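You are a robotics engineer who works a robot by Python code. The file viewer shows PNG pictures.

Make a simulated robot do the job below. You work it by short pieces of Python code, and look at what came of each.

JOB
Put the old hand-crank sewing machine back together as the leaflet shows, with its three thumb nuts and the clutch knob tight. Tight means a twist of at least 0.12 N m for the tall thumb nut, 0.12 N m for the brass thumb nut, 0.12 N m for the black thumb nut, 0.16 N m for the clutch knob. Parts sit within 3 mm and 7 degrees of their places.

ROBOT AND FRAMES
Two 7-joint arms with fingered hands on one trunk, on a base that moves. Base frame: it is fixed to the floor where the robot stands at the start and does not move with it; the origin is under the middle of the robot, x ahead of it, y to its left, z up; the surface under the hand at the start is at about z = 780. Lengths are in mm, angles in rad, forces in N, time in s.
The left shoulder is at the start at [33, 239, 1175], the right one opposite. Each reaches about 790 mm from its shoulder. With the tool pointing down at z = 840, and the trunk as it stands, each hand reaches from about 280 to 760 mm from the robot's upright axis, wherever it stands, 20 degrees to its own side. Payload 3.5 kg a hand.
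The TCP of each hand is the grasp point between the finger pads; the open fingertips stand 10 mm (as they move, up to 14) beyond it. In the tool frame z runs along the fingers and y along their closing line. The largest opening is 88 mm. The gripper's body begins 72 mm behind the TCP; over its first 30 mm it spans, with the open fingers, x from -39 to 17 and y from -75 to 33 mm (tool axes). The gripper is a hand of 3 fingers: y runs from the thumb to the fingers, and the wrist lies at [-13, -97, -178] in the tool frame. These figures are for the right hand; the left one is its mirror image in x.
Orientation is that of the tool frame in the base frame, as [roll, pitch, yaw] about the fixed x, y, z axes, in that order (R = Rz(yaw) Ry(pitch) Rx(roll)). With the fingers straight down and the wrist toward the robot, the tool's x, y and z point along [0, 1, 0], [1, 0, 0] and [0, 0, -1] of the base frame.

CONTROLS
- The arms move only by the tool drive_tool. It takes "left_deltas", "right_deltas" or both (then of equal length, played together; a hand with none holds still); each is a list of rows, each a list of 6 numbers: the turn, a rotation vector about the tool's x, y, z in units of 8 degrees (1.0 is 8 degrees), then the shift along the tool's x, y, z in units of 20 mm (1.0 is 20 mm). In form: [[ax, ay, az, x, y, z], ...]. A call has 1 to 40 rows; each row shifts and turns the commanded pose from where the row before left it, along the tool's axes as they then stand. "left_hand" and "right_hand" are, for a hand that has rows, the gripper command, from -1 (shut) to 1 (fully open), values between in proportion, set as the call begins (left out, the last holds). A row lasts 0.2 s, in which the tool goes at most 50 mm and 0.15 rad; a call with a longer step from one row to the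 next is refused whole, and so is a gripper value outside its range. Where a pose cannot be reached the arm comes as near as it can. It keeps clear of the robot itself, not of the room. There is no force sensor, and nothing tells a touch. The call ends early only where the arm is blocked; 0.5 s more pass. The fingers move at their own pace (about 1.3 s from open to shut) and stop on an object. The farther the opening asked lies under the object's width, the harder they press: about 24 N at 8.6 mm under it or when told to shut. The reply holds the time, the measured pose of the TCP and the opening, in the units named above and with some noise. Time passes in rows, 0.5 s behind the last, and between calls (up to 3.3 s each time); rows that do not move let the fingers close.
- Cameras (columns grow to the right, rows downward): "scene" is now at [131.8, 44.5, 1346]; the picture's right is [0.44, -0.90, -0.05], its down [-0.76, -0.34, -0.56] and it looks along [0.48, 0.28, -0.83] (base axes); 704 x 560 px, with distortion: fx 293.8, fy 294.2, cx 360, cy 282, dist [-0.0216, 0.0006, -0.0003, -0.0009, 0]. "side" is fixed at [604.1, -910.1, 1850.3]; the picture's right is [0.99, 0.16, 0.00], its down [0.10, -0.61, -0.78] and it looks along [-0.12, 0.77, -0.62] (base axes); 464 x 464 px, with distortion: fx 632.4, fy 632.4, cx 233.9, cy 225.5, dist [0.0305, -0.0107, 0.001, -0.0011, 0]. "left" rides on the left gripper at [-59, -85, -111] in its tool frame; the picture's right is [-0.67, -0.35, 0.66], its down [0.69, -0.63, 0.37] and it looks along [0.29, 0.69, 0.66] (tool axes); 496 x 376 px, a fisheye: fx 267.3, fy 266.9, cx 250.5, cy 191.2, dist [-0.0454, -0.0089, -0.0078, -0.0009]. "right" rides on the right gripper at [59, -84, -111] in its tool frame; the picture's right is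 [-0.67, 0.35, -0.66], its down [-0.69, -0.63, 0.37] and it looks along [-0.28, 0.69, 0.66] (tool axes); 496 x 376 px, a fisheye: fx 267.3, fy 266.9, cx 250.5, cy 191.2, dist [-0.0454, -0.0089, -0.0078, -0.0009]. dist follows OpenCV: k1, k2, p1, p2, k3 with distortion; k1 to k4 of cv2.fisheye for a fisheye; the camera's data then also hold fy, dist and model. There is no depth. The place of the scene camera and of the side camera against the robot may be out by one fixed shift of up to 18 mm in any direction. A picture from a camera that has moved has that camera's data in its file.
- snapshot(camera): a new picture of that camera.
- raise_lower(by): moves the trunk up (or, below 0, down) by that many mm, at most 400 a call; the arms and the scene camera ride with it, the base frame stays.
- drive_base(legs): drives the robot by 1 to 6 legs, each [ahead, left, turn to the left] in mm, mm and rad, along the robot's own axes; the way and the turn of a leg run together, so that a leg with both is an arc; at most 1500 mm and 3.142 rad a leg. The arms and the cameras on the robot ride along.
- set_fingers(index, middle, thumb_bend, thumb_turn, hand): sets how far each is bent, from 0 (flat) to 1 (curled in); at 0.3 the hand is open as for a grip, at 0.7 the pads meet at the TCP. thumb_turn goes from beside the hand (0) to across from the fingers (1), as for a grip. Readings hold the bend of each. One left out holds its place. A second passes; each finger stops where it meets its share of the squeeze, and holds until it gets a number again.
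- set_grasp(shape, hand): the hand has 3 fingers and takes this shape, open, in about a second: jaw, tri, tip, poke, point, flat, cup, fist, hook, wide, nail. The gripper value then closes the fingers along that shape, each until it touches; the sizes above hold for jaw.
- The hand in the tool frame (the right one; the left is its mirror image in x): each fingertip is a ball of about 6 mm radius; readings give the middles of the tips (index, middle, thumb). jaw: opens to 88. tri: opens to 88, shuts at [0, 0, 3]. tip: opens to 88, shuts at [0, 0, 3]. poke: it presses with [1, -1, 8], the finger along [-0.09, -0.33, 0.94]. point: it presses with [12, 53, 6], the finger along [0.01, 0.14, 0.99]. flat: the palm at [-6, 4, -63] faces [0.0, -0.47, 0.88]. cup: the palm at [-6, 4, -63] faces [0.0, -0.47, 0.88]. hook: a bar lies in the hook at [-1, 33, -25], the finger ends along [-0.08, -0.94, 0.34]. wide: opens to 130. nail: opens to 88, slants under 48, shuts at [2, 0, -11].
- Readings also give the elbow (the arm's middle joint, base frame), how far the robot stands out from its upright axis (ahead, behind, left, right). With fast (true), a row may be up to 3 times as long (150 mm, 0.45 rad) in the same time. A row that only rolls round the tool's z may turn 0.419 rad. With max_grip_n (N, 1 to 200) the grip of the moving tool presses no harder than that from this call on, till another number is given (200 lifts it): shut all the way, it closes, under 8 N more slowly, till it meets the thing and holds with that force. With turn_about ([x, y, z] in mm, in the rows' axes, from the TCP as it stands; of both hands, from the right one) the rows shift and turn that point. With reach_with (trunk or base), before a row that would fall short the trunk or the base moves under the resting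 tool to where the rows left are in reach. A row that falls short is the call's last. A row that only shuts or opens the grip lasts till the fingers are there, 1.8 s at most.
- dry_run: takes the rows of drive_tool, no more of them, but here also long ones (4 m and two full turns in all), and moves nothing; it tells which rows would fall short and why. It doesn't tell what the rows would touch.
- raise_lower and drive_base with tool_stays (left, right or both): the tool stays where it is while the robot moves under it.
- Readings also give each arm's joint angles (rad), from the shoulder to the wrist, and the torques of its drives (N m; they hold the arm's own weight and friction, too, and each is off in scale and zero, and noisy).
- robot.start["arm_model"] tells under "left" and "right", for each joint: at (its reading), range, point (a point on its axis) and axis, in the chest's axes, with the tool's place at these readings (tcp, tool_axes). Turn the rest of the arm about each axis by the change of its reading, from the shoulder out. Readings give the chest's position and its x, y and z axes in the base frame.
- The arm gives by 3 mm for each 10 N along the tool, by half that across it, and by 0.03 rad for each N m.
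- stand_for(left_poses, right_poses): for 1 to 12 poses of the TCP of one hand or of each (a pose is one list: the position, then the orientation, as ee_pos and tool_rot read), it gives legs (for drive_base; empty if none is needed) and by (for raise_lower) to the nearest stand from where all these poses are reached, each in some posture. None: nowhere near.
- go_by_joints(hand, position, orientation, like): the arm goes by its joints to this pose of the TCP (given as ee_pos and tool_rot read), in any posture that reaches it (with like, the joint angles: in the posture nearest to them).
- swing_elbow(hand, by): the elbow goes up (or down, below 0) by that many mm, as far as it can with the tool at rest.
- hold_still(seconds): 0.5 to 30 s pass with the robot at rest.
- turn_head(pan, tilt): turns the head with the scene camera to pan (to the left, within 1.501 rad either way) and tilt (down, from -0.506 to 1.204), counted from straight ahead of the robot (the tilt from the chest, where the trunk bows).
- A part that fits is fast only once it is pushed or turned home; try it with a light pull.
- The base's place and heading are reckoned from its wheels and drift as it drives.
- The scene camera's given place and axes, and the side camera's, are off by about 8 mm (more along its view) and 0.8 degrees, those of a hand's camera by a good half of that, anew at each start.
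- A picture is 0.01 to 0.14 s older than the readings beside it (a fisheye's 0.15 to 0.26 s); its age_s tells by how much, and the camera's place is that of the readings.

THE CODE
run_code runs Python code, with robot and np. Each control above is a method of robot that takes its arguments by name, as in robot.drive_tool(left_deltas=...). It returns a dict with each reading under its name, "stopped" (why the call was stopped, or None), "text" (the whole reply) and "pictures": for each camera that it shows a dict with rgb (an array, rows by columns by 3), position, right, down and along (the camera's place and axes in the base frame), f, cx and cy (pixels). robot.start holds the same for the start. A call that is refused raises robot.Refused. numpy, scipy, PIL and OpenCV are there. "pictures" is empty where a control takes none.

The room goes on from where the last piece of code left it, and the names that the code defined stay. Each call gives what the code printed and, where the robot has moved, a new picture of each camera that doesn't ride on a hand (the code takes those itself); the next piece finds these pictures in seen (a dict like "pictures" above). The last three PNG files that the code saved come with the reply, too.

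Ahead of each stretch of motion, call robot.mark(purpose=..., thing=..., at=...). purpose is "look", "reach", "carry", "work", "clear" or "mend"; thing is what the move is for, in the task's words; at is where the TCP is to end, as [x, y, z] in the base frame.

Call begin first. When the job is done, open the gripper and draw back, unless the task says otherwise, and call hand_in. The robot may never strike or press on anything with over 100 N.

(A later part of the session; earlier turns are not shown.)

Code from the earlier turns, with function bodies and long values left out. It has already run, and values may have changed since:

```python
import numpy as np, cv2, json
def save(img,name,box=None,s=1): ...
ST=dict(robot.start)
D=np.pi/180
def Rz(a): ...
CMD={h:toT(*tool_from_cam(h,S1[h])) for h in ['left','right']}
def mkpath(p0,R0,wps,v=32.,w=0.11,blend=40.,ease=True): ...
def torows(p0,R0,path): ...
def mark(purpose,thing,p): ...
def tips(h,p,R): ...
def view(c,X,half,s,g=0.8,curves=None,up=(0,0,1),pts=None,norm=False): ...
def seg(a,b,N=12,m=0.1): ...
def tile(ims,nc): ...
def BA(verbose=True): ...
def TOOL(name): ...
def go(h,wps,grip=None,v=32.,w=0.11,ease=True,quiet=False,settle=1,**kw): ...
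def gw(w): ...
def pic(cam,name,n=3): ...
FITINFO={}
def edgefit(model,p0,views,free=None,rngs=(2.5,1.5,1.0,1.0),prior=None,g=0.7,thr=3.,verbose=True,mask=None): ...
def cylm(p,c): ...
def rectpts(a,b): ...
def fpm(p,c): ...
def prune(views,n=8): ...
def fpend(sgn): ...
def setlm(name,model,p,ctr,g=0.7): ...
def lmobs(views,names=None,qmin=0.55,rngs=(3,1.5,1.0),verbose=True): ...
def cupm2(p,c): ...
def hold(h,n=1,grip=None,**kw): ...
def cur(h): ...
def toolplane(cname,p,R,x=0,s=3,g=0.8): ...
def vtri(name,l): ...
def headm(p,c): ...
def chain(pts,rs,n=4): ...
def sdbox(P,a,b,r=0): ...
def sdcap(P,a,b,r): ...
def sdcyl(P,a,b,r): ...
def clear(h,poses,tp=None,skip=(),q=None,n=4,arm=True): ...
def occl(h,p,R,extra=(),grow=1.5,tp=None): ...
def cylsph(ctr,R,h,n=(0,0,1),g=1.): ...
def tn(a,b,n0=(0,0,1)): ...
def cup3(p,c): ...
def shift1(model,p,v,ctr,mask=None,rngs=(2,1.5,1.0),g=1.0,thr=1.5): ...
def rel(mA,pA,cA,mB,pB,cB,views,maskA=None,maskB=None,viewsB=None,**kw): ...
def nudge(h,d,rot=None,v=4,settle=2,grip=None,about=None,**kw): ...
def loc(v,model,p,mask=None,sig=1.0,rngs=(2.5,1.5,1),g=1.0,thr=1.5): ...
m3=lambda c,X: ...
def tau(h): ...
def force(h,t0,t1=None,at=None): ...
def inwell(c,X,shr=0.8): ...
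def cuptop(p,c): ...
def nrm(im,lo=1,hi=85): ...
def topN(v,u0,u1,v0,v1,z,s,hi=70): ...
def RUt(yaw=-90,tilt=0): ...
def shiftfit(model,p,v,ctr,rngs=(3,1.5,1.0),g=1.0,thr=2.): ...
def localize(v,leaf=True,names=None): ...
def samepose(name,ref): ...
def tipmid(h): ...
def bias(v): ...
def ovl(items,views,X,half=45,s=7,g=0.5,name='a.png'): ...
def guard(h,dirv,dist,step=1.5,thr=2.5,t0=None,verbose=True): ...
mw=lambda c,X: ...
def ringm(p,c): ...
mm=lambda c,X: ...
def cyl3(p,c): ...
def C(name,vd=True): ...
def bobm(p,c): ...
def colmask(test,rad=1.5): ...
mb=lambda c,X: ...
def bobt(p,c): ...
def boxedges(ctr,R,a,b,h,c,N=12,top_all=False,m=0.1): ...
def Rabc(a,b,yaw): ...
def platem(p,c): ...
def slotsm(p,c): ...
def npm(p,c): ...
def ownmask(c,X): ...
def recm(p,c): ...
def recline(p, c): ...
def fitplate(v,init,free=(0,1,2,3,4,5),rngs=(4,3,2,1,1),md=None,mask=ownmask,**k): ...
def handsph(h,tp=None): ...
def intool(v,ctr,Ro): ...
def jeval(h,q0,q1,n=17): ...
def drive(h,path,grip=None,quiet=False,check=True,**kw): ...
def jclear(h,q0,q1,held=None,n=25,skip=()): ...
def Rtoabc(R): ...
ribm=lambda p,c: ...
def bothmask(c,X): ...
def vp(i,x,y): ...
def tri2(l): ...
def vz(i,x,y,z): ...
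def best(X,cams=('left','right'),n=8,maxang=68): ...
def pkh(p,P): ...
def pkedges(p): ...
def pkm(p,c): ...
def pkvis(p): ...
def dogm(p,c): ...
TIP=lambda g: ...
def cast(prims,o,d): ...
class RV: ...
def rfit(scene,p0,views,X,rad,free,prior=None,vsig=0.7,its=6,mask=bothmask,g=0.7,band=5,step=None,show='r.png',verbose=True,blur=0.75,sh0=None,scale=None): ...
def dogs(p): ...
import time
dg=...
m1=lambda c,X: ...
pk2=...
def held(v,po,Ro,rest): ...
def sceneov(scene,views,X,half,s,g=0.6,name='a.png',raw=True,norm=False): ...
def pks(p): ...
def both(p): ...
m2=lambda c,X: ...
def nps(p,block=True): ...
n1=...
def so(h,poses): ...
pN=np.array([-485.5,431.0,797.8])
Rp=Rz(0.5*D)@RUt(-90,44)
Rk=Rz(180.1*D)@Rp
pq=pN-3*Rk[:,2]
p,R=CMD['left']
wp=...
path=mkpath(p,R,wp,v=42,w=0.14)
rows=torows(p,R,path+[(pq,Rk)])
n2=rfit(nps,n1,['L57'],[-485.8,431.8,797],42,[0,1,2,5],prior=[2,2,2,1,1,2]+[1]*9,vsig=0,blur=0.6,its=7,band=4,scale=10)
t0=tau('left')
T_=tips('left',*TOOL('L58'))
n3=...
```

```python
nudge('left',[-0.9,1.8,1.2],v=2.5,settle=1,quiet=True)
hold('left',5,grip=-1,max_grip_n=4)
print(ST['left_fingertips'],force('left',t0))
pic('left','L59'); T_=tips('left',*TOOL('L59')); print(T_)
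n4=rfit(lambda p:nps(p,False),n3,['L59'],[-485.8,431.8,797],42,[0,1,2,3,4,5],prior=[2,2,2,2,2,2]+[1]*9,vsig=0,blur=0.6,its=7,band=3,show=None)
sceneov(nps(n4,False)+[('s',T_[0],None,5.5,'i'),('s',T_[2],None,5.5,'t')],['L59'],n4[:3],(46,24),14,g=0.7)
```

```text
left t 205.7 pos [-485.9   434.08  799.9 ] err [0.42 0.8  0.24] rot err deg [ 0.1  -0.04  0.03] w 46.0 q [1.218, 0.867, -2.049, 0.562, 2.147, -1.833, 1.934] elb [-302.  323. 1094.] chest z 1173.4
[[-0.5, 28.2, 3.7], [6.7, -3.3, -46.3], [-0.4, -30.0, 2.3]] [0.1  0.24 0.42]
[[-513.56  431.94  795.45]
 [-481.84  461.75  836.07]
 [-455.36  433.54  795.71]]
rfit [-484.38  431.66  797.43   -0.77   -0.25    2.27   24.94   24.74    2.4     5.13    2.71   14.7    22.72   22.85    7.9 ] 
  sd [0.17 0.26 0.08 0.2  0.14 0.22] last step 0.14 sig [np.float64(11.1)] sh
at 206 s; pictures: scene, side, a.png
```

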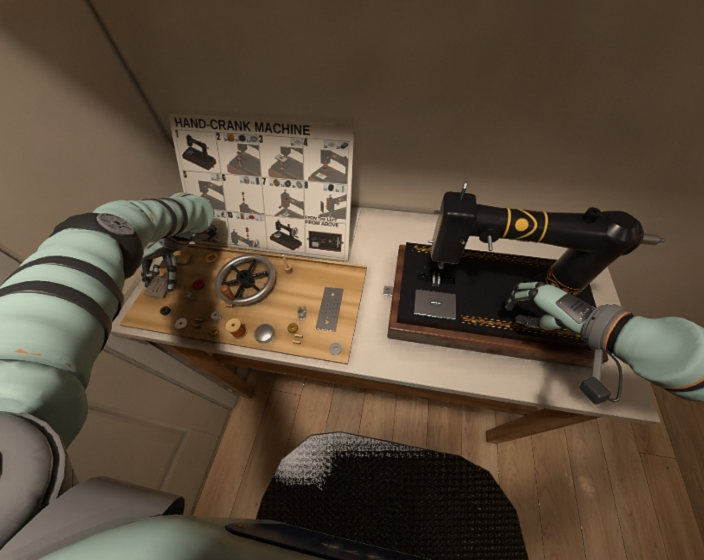

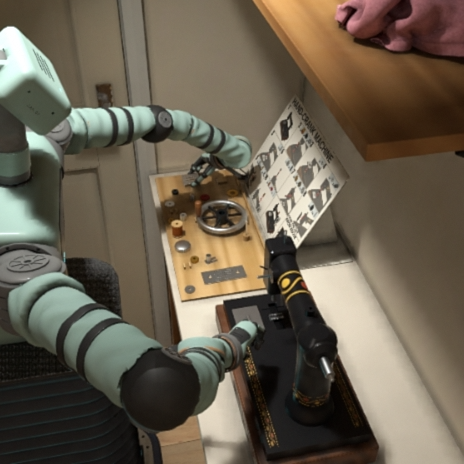

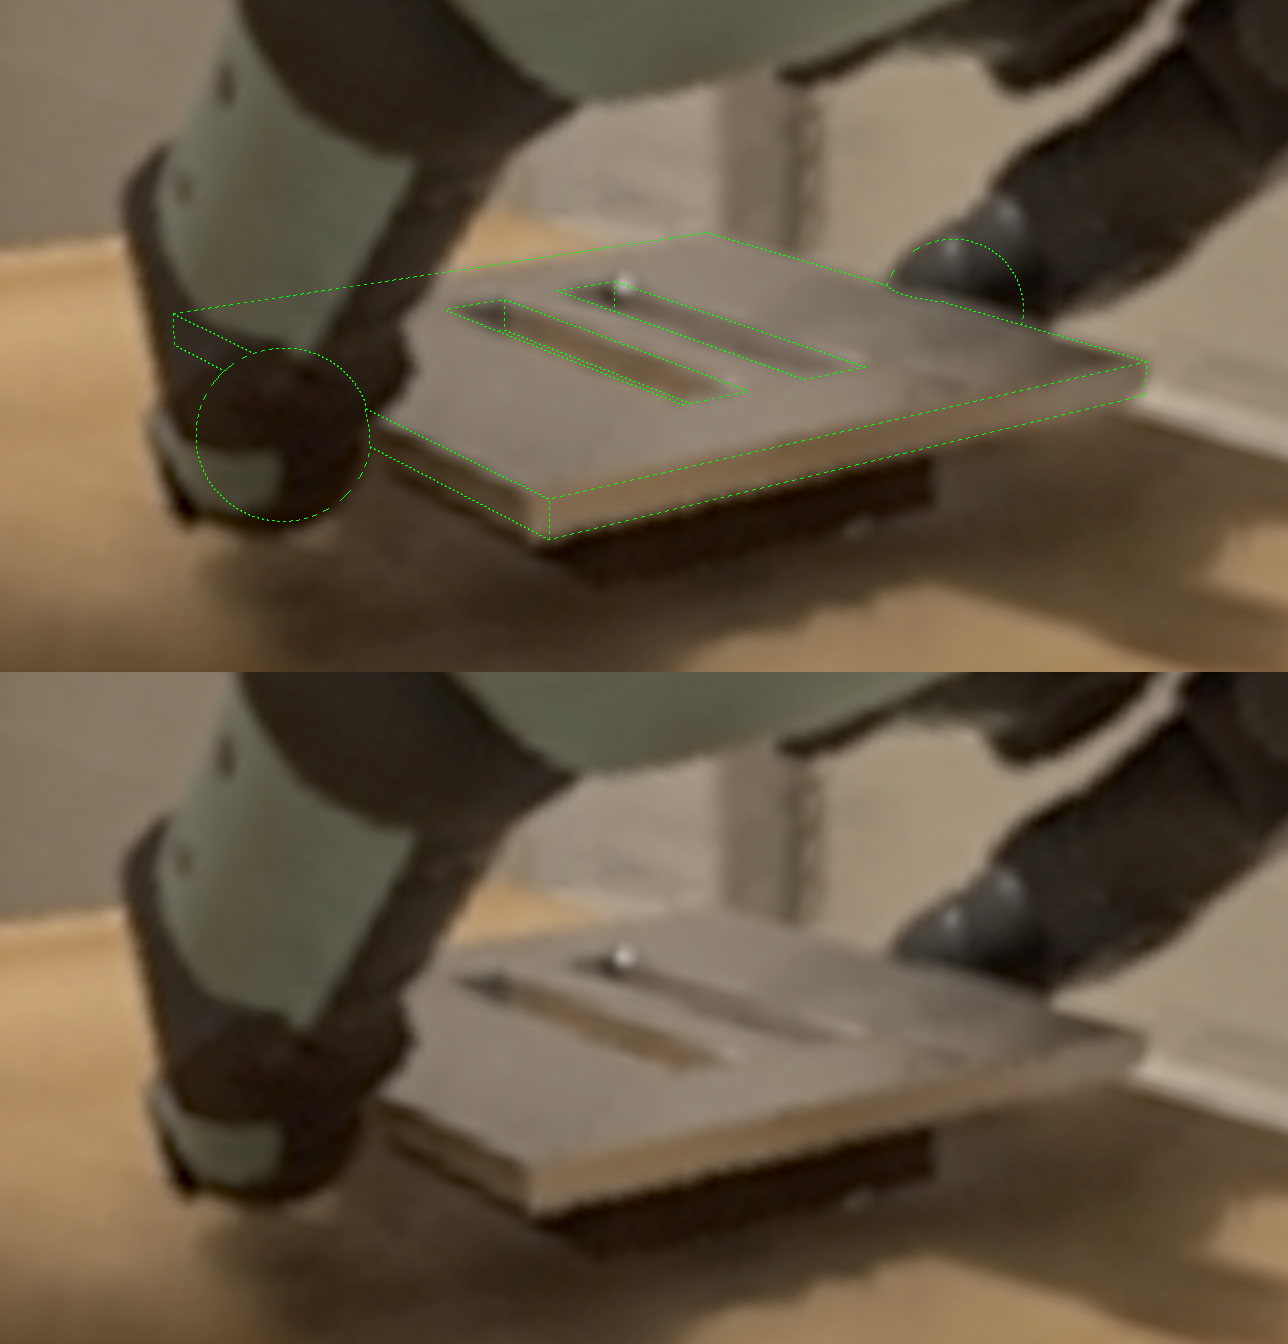

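```python
mark('carry','needle plate',[144.4,519.5,858])
p,R=CMD['left']
go('left',[(p+[0,0,4],None,2),(p+[2,-2,14],None,5)],settle=1,ease=False)
pic('left','L60'); T_=tips('left',*TOOL('L60')); print(ST['left_fingertips'],T_)
def npfit(v,n0,pri=(1.5,1.5,1.5,4,2,2),its=8,show=True):
    n=edgefit(lambda p,c: npe(p,c),n0,[v],free=range(6),rngs=(3,2,1,1),g=1,thr=1.5,mask=ownmask,prior=list(pri)+[1]*(len(n0)-6))
    return n
def npe(p,c):
    R=Rabc(*p[3:6]); o=np.array(p[:3]); a,b,t,sx,sw,sl=p[6:12]; E=[]; T=lambda x,y,z=0:o+R@np.array([x,y,z],float); cl=(c['position']-o)@R
    for s in(1,-1):
        E.append(seg(T(-a,s*b),T(a,s*b),14,0.04)); E.append(seg(T(s*a,-b),T(s*a,b),14,0.04))
        for k in(1,-1): E.append(seg(T(s*sx+k*sw,-sl),T(s*sx+k*sw,sl),6,0.15))
    sy=np.sign(cl[1]); sx_=np.sign(cl[0]); E.append(seg(T(-a,sy*b,-t),T(a,sy*b,-t),14,0.04)); E.append(seg(T(sx_*a,-b,-t),T(sx_*a,b,-t),14,0.04)); E.append(seg(T(sx_*a,sy*b),T(sx_*a,sy*b,-t),3,0.3))
    return E
po,Ro=intool('L59',n4[:3],Rabc(*n4[3:6])); n5=held('L60',po,Ro,n4[6:])
n5=npfit('L60',n5)
sceneov(nps(n5,False)+[('s',T_[0],None,5.5,'i'),('s',T_[2],None,5.5,'t')],['L60'],n5[:3],(46,24),14,g=0.7)
Rn=Rabc(*n5[3:6]); print('tips in plate frame',(T_[[0,2]]-n5[:3])@Rn+[0,0,1.2])
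```

```text
left t 207.2 pos [-485.53  433.09  811.9 ] err [-1.21  1.8  -1.76] rot err deg [ 0.09  0.08 -0.09] w 46.0 q [1.264, 0.929, -2.058, 0.675, 2.142, -1.852, 1.986] elb [-318.  321. 1115.] chest z 1173.4
[[-0.5, 28.2, 3.7], [6.7, -3.3, -46.3], [-0.4, -30.0, 2.3]] [[-514.55  429.79  809.42]
 [-482.65  459.54  849.94]
 [-456.35  431.19  809.57]]
fit [-484.89  430.16  811.09    1.45   -0.24    0.58   24.94   24.74    2.4     5.13    2.71   14.7    22.72   22.85    7.9 ] sd [1.02 1.31 0.48 0.32 0.32 0.57] q 0.49 used ['71/111']
tips in plate frame [[-29.67  -0.12  -0.34]
 [ 28.54   0.7   -0.46]]
at 207 s; pictures: scene, side, a.png
```

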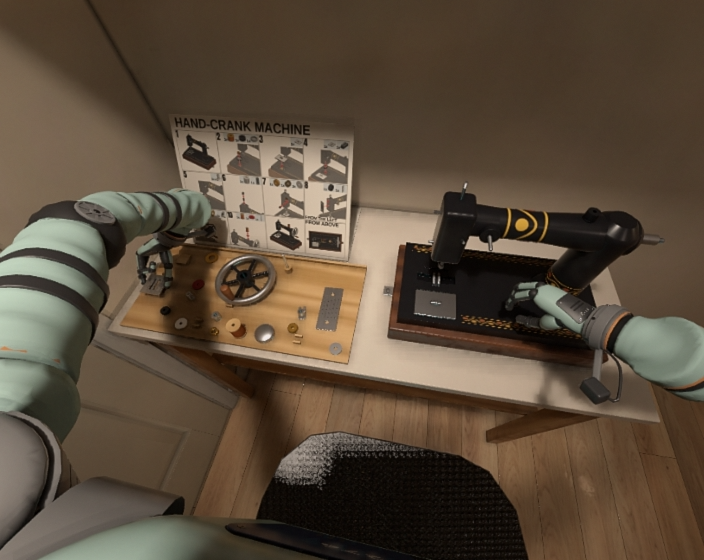

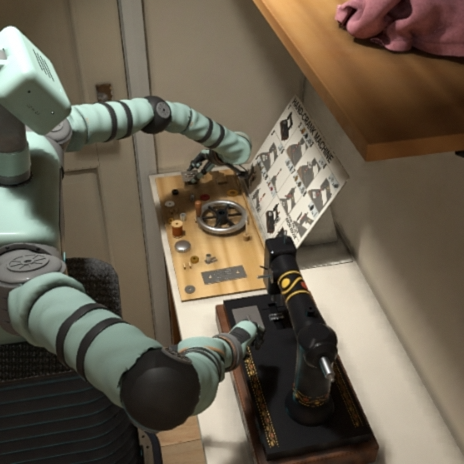

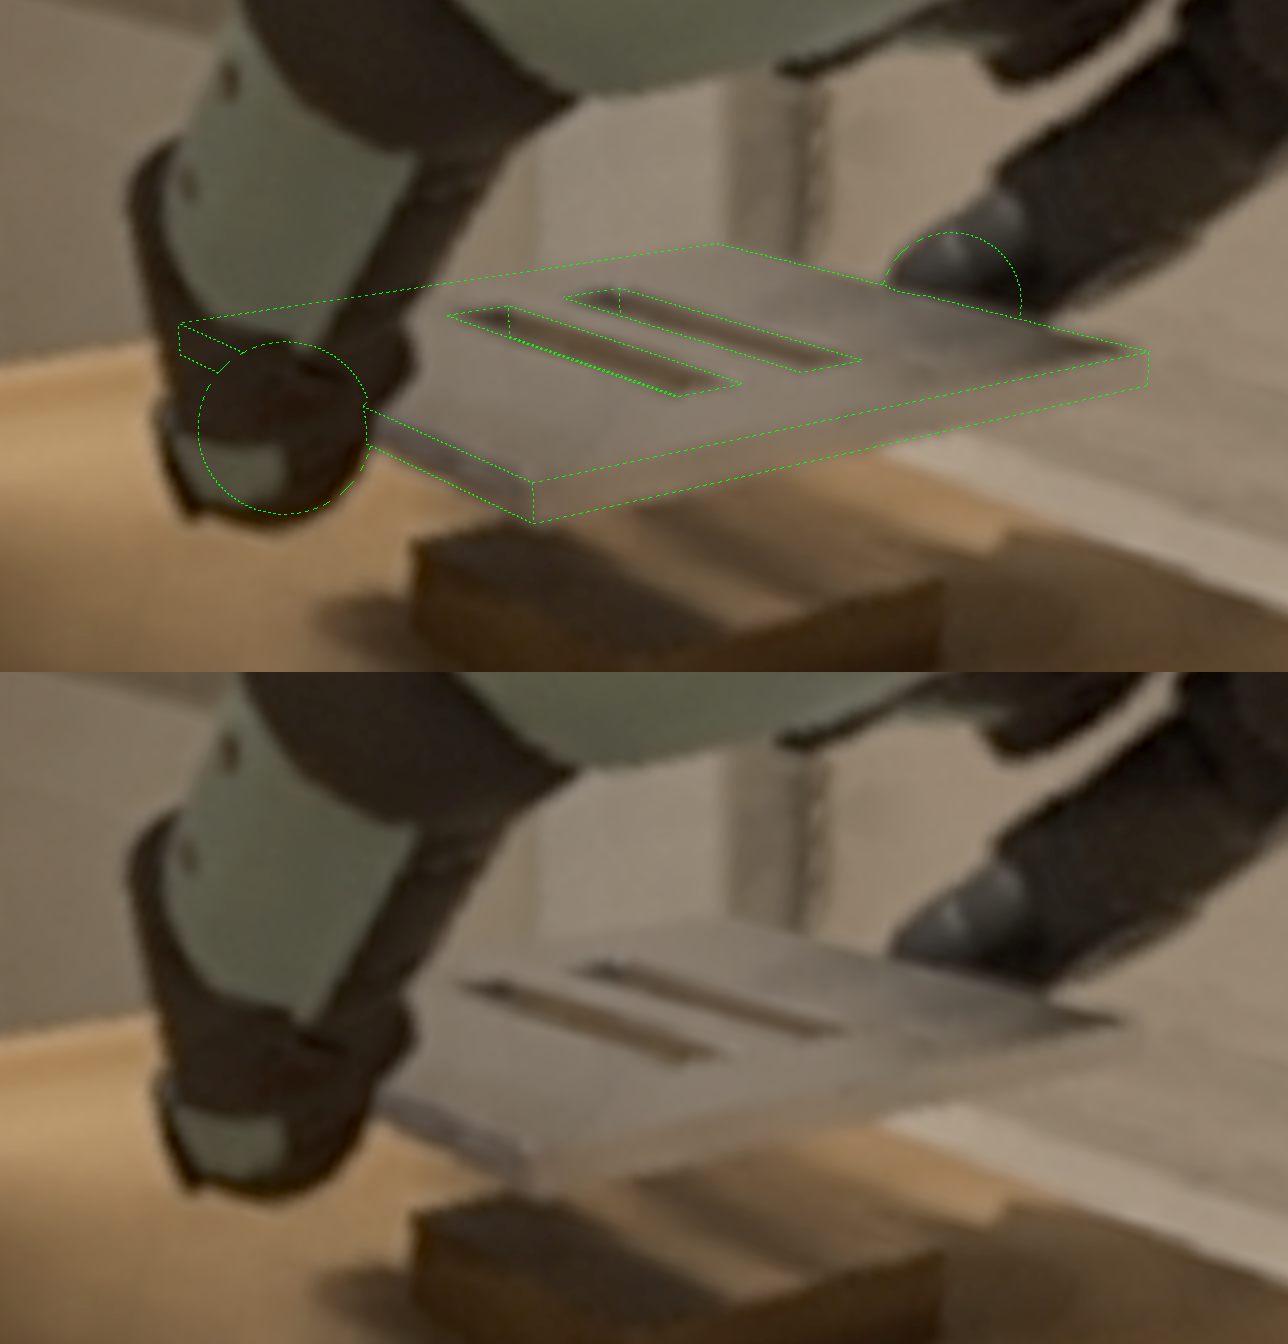

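```python
po,Ro=intool('L60',n5[:3],Rabc(*n5[3:6])); print(po)
Rp2=Rz(-180.1*D)@CMD['left'][1]; print(Rtoabc(Rp2@Ro))
bm2=np.array([0.1,-0.3,-1.0])
pt=np.array([144.4,521.6,864.0])-Rp2@po-bm2
p,R=CMD['left']
wp=[(p+[8,-3,35],Rz(-8*D)@R),([-385,425,900],Rz(140*D)@Rp2),([-170,440,915],Rz(80*D)@Rp2),([60,480,895],Rz(10*D)@Rp2),(pt+[-12,-14,12],Rp2,20),(pt,Rp2,9)]
path=mkpath(p,R,wp,v=45,w=0.145); print(len(path))
clear('left',path,n=8)
rows=torows(p,R,path); print(robot.dry_run(left_deltas=rows)['text'])
```

```text
[ 0.9  -1.43  2.08]
[   1.34   -0.31 -179.42]
29
clear: [('bed', (3.8, 'index', 28)), ('head', (5.9, 'palm', 28)), ('nbar', (6.2, 'middle', 25)), ('pbar', (16.6, 'middle', 28)), ('wood', (24.3, 'index', 28)), ('tray', (26.7, 'index', 0)), ('wallL', (31.0, 'index', 0)), ('table', (31.7, 'index', 0))] | IK fail [] q end [ 1.82  0.46 -2.16  1.79  0.07 -0.75  1.46] mg 0.15
every row is in reach
left fingertips at the last pose, as now bent (base frame): [[551.0, 21.0, 863.0], [512.0, 40.0, 903.0], [529.0, 76.0, 862.0]]
at 207 s; pictures: scene, side
```

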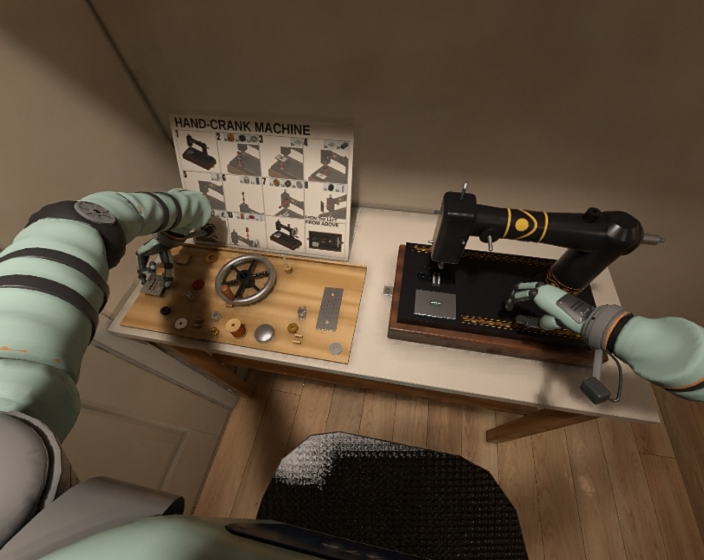

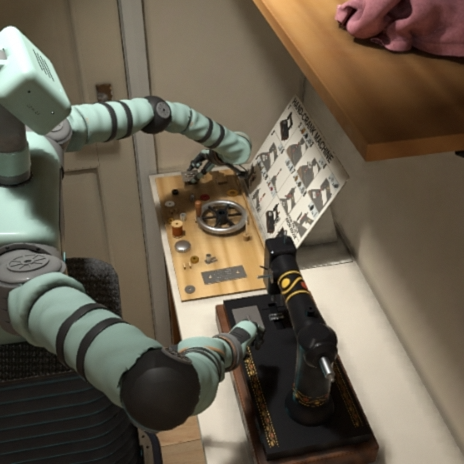

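```python
wp[3]=([60,480,888],Rz(10*D)@Rp2); wp[4]=(pt+[-12,-16,8],Rp2,20)
path=mkpath(p,R,wp,v=45,w=0.145)
drive('left',path+[path[-1]]*2)
pic('left','L61'); pic('right','R37'); samepose('R37','R4'); T_=tips('left',*TOOL('L61')); print(ST['left_fingertips'],T_)
n6=held('L61',po,Ro,n4[6:]); print(n6)
dS=dg.copy(); dS[:6]=[144.4,521.6,844.7,0,0,-89.5]
sceneov(pks(pk2)+dogs(dS)+nps(n6,False),['L61','R37'],[144.4,521.6,858],(44,28),9,norm=99.5)
```

```text
left t 214.0 pos [144.51 520.68 864.6 ] err [-1.23  0.85 -1.29] rot err deg [0.01 0.33 0.32] w 45.5 q [1.841, 0.449, -2.169, 1.806, 0.089, -0.77, 1.473] elb [-136.  390. 1225.] chest z 1172.5
[[-0.8, 27.6, 2.9], [6.7, -3.3, -46.3], [-0.4, -30.0, 2.3]] [[171.33 521.25 862.77]
 [140.52 492.07 903.16]
 [113.74 520.23 862.97]]
[ 142.28  521.45  864.29    1.45   -0.66 -179.02   24.94   24.74    2.4     5.13    2.71   14.7    22.72   22.85    7.9 ]
at 214 s; pictures: scene, side, a.png
```

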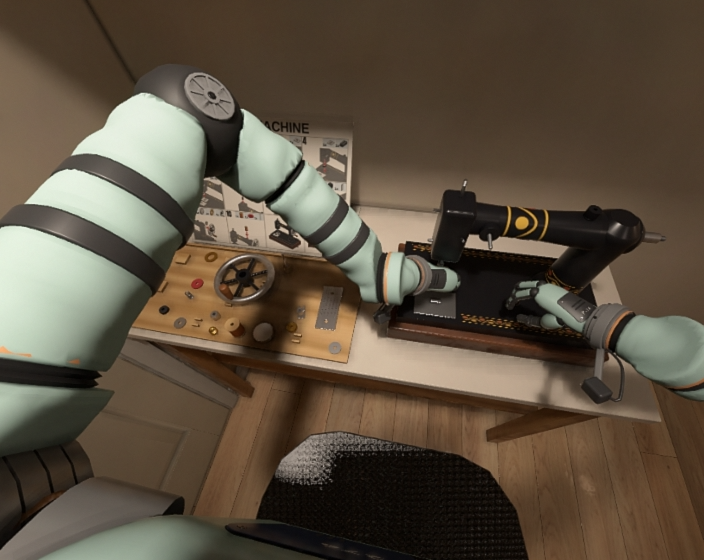

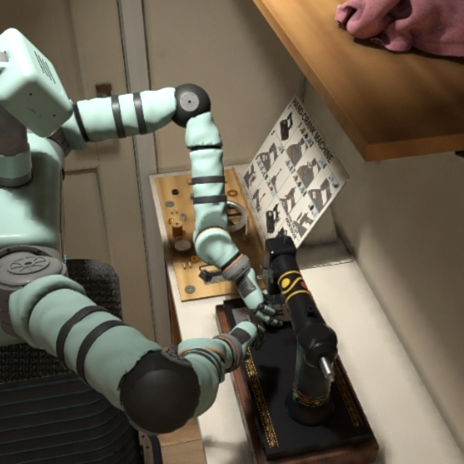

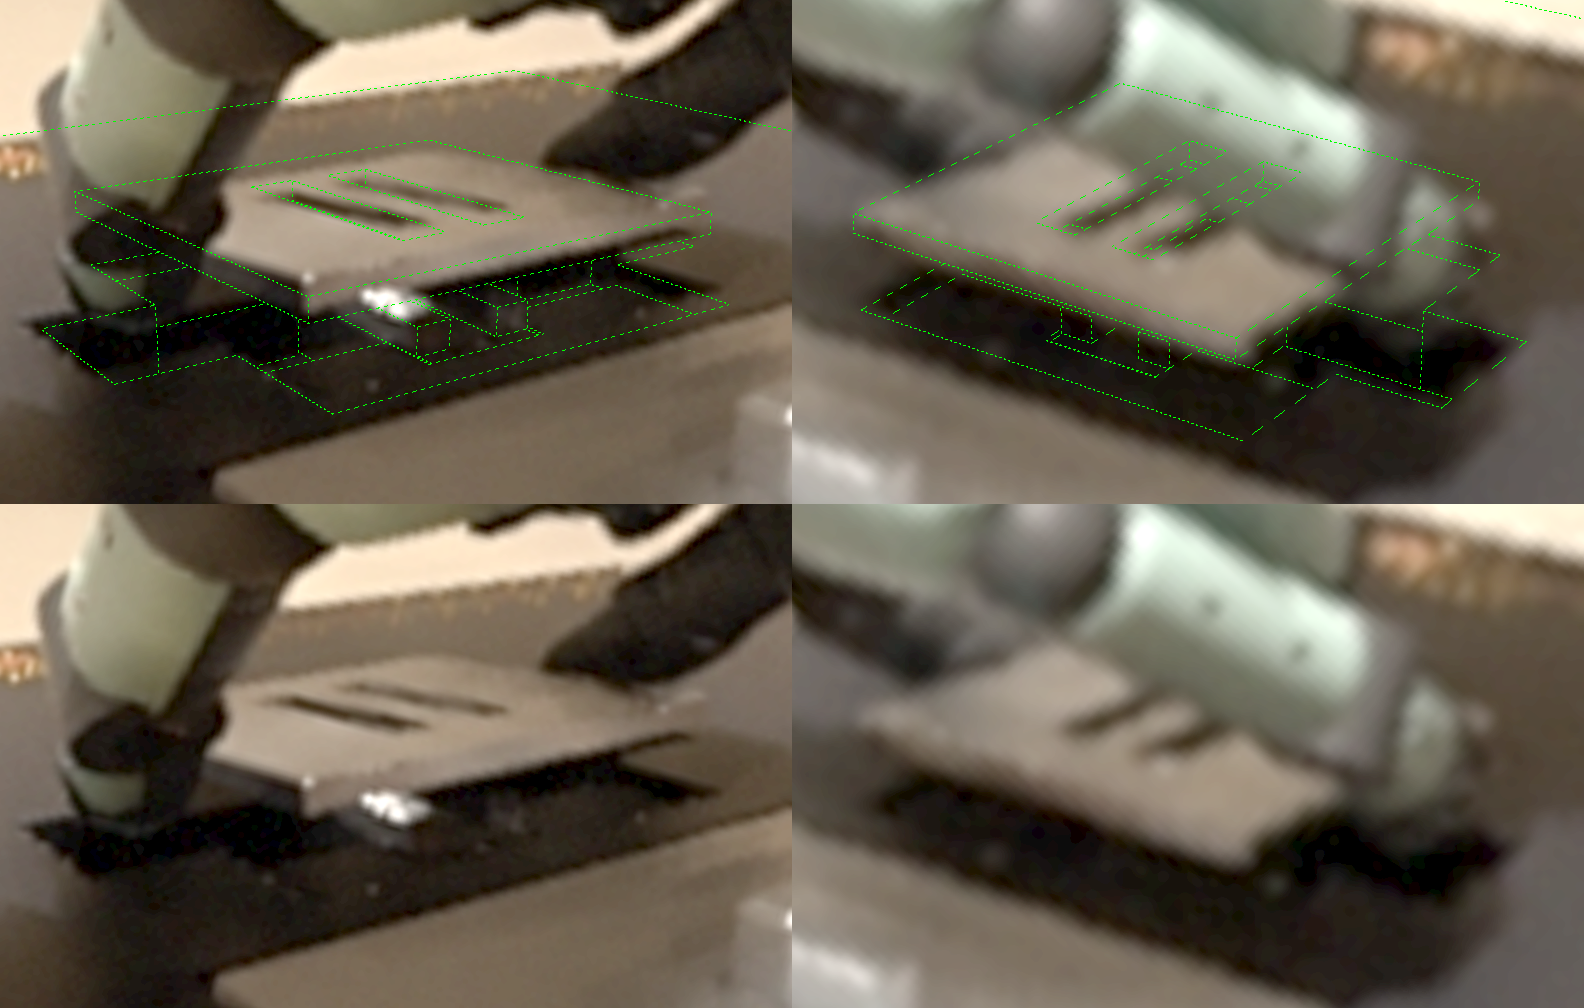

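```python
def both(p):
    q=pk2.copy(); q[:3]=p[:3]; d=dS.copy(); d[:3]+=p[:3]-pk2[:3]; n=n6.copy(); n[:6]=p[3:9]; return pks(q)+dogs(d)+nps(n,False)
t=time.time()
b0=np.r_[pk2[:3],n6[:6]]; b0[6]=6; b0[3]+=1.5
b1=rfit(both,b0,['L61','R37'],[144.4,521.6,858],44,range(3,9),prior=[1,1,1,2,2,2,4,2,1.5],vsig=[1.2,.3],blur=0.6,g=0.6,mask=m1,its=7,band=4,step=[.35]*6+[.7]*3,scale=9,sh0=[[1.2,0,-.5],[0,0,0]])
print(b1[3:6]-b1[:3],time.time()-t)
```

```text
rfit [ 144.28  521.51  854.4   143.2   520.95  863.21    4.87   -0.94 -179.01] 
  sd [0.14 0.18 0.08 0.12 0.12 0.21] last step 0.12 sig [np.float64(8.7), np.float64(8.1)] sh [[1.2, -0.1, -1.2], [0.3, -0.0, -0.1]]
[-1.08 -0.56  8.81] 102.30199003219604
at 214 s; pictures: r.png
```

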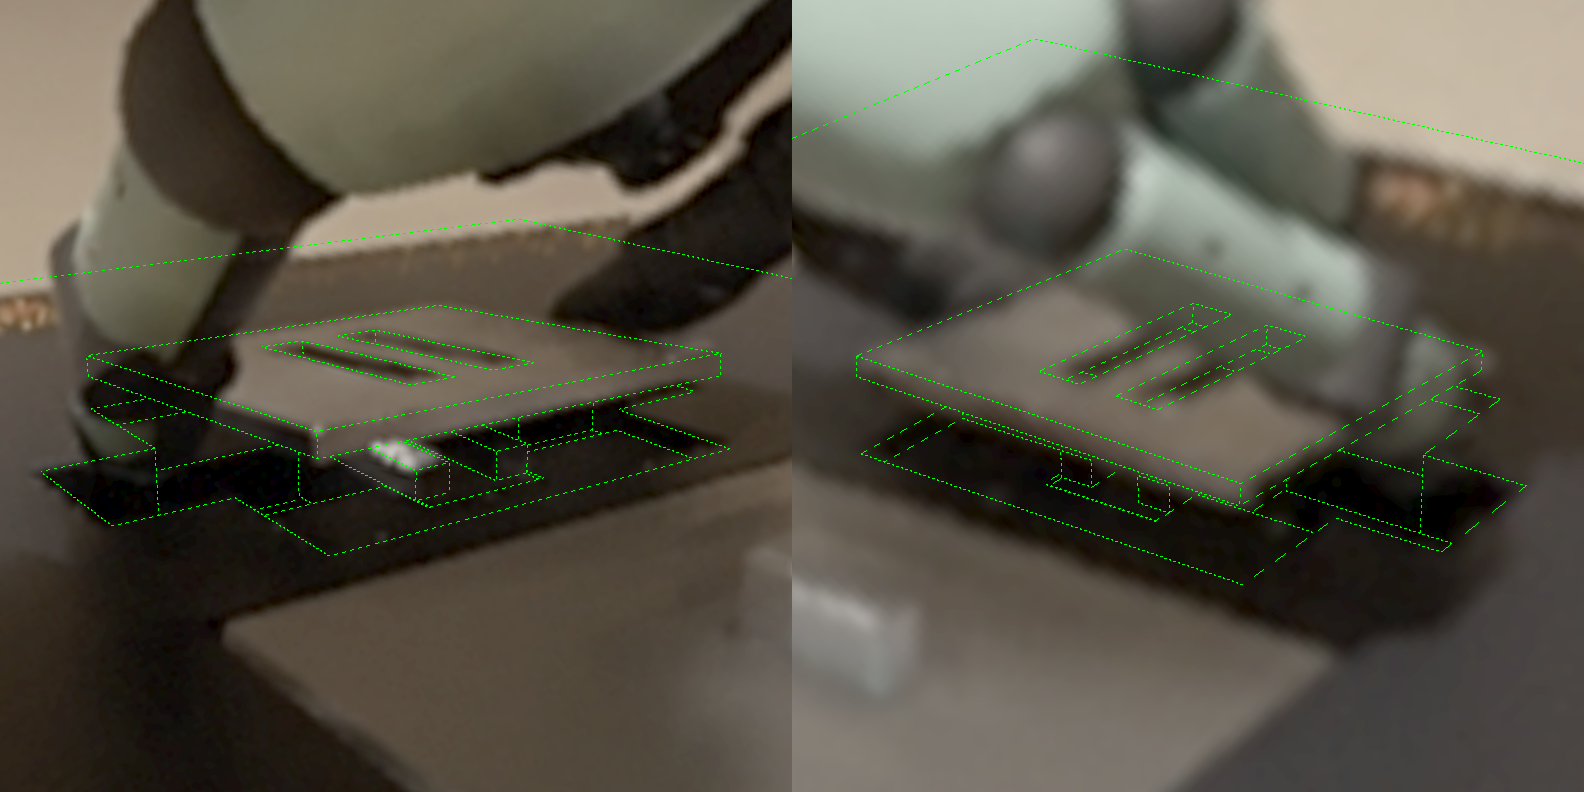

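```python
nudge('left',[1.1,0.3,-4.0],rot=[1.5,-0.5,-0.45],about=b1[3:6]-bm2,v=2,settle=1)
t0=tau('left')
hit=guard('left',[0,0,-1],3.6,step=1.2,thr=1.8,t0=t0)
pic('left','L62'); pic('right','R38'); samepose('R38','R4'); print(ST['left_fingertips'],hit)
po,Ro=intool('L61',b1[3:6]-FITINFO['sh'][0],Rabc(*b1[6:9])); n6=held('L62',po,Ro,n4[6:]); print(n6)
b0=np.r_[pk2[:3],n6[:6]]
b2=rfit(both,b0,['L62','R38'],[144.4,521.6,856],44,range(3,9),prior=[1,1,1,2,2,2,4,2,1.5],vsig=[1.2,.3],blur=0.6,g=0.6,mask=m1,its=6,band=4,step=[.35]*6+[.7]*3,scale=9)
print(b2[3:6]-b2[:3])
save(tile([view(v,[144.4,521.6,855],(44,24),9,0.6,norm=99.7) for v in ('L62','R38')],2),'a.png')
```

```text
left t 215.1 pos [144.23 519.93 860.3 ] err [-2.58 -0.13 -1.57] rot err deg [0.07 0.29 0.21] w 45.5 q [1.812, 0.45, -2.161, 1.803, 0.058, -0.801, 1.471] elb [-138.  388. 1216.] chest z 1172.5
  s 1.2 cmd [146.81 520.06 860.67] err [-2.04  1.25 -1.82] F [ 1.07  1.42 -1.19]
  s 2.4 cmd [146.81 520.06 859.47] err [-0.58  0.59 -0.51] F [ 0.55  1.16 -0.38]
  s 3.6 cmd [146.81 520.06 858.27] err [-0.53  0.31  0.3 ] F [-0.4   0.24  1.41]
[[-0.8, 27.6, 2.9], [6.7, -3.3, -46.3], [1.4, -30.7, 1.6]] False
[ 144.74  522.24  857.48    3.23   -0.44 -179.6    24.94   24.74    2.4     5.13    2.71   14.7    22.72   22.85    7.9 ]
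rfit [ 144.28  521.51  854.4   144.19  522.92  858.32    0.51   -0.34 -179.71] 
  sd [0.15 0.23 0.09 0.1  0.09 0.19] last step 0.23 sig [np.float64(7.8), np.float64(8.6)] sh [[-0.4, 1.1, -0.2], [-0.2, -0.1, 0.4]]
[-0.09  1.41  3.92]
at 217 s; pictures: scene, side, r.png, a.png
```

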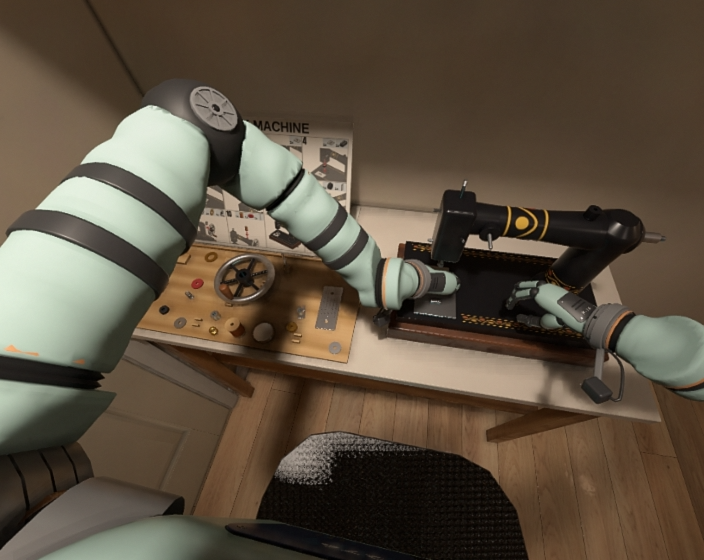

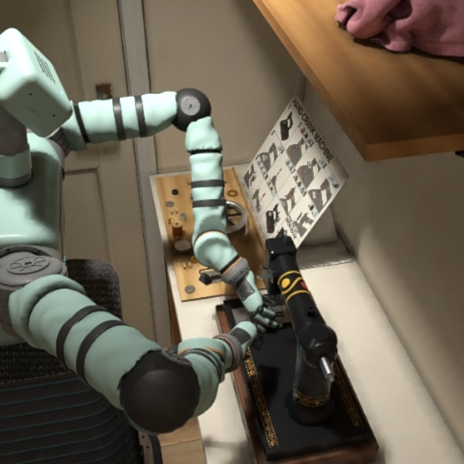

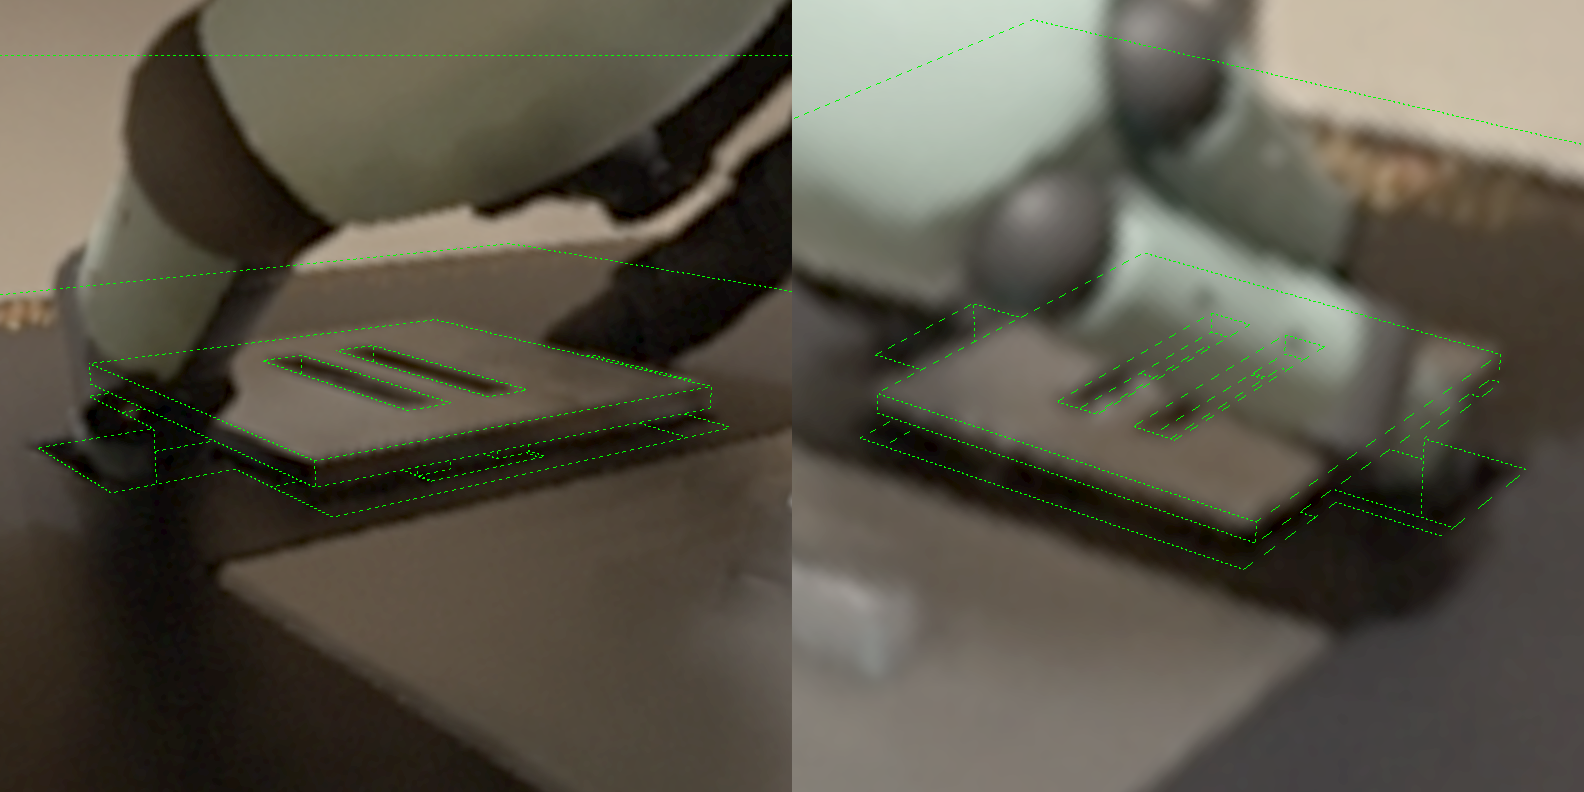

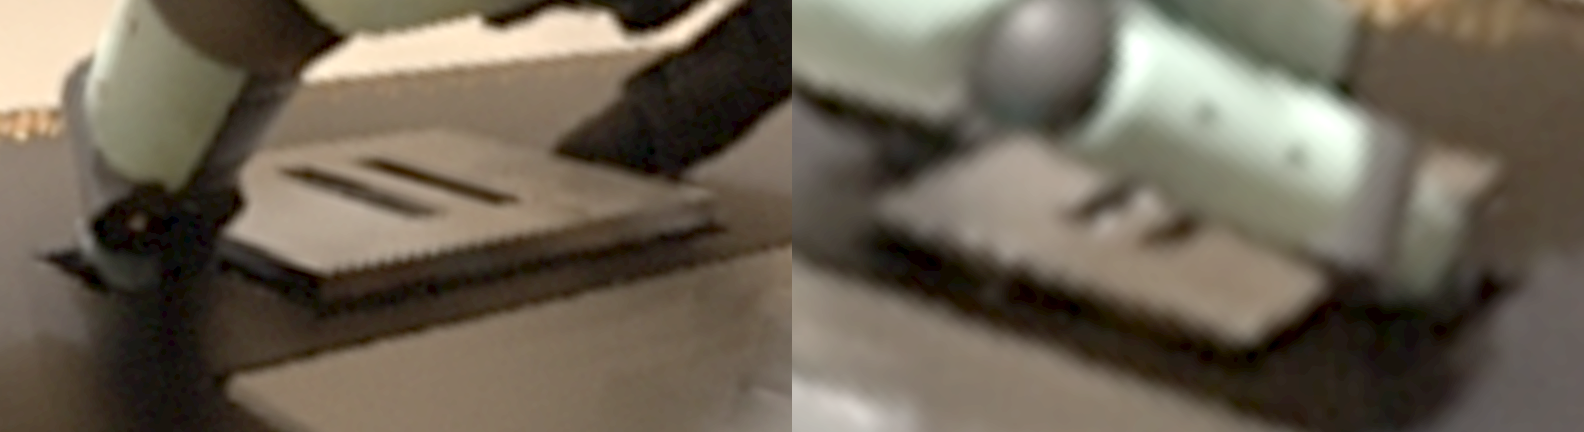

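```python
nudge('left',[0.1,-1.3,-0.6],v=0.7,settle=2); print(force('left',t0))
pic('left','L63'); pic('right','R39'); samepose('R39','R4'); print(ST['left_fingertips'])
b0=b2.copy(); b0[4]-=1; b0[5]-=0.8
b3=rfit(both,b0,['L63','R39'],[144.4,521.6,856],44,range(3,9),prior=[1,1,1,2,2,2,4,2,1.5],vsig=[1.2,.2],blur=0.6,g=0.6,mask=m1,its=6,band=4,step=[.35]*6+[.7]*3,scale=9)
print(b3[3:6]-b3[:3])
save(tile([view(v,[144.4,521.6,855],(44,24),9,0.6,norm=99.7) for v in ('L62','R38','L63','R39')],2),'a.png')
```

```text
left t 217.9 pos [144.96 519.33 856.5 ] err [-1.94  0.57 -1.17] rot err deg [0.07 0.29 0.21] w 45.2 q [1.801, 0.445, -2.159, 1.798, 0.058, -0.806, 1.468] elb [-138.  387. 1213.] chest z 1172.5
[0.94 2.18 1.14]
[[-0.8, 27.6, 2.9], [6.7, -3.3, -46.3], [0.1, -31.7, 3.0]]
rfit [ 144.28  521.51  854.4   143.98  522.29  856.48    2.13   -0.24 -178.83] 
  sd [0.2  0.31 0.17 0.52 0.27 0.46] last step 0.11 sig [np.float64(10.9), np.float64(9.4)] sh [[0.4, 0.2, -0.4], [-0.0, -0.1, 0.1]]
[-0.3   0.78  2.08]
at 218 s; pictures: scene, side, r.png, a.png
```

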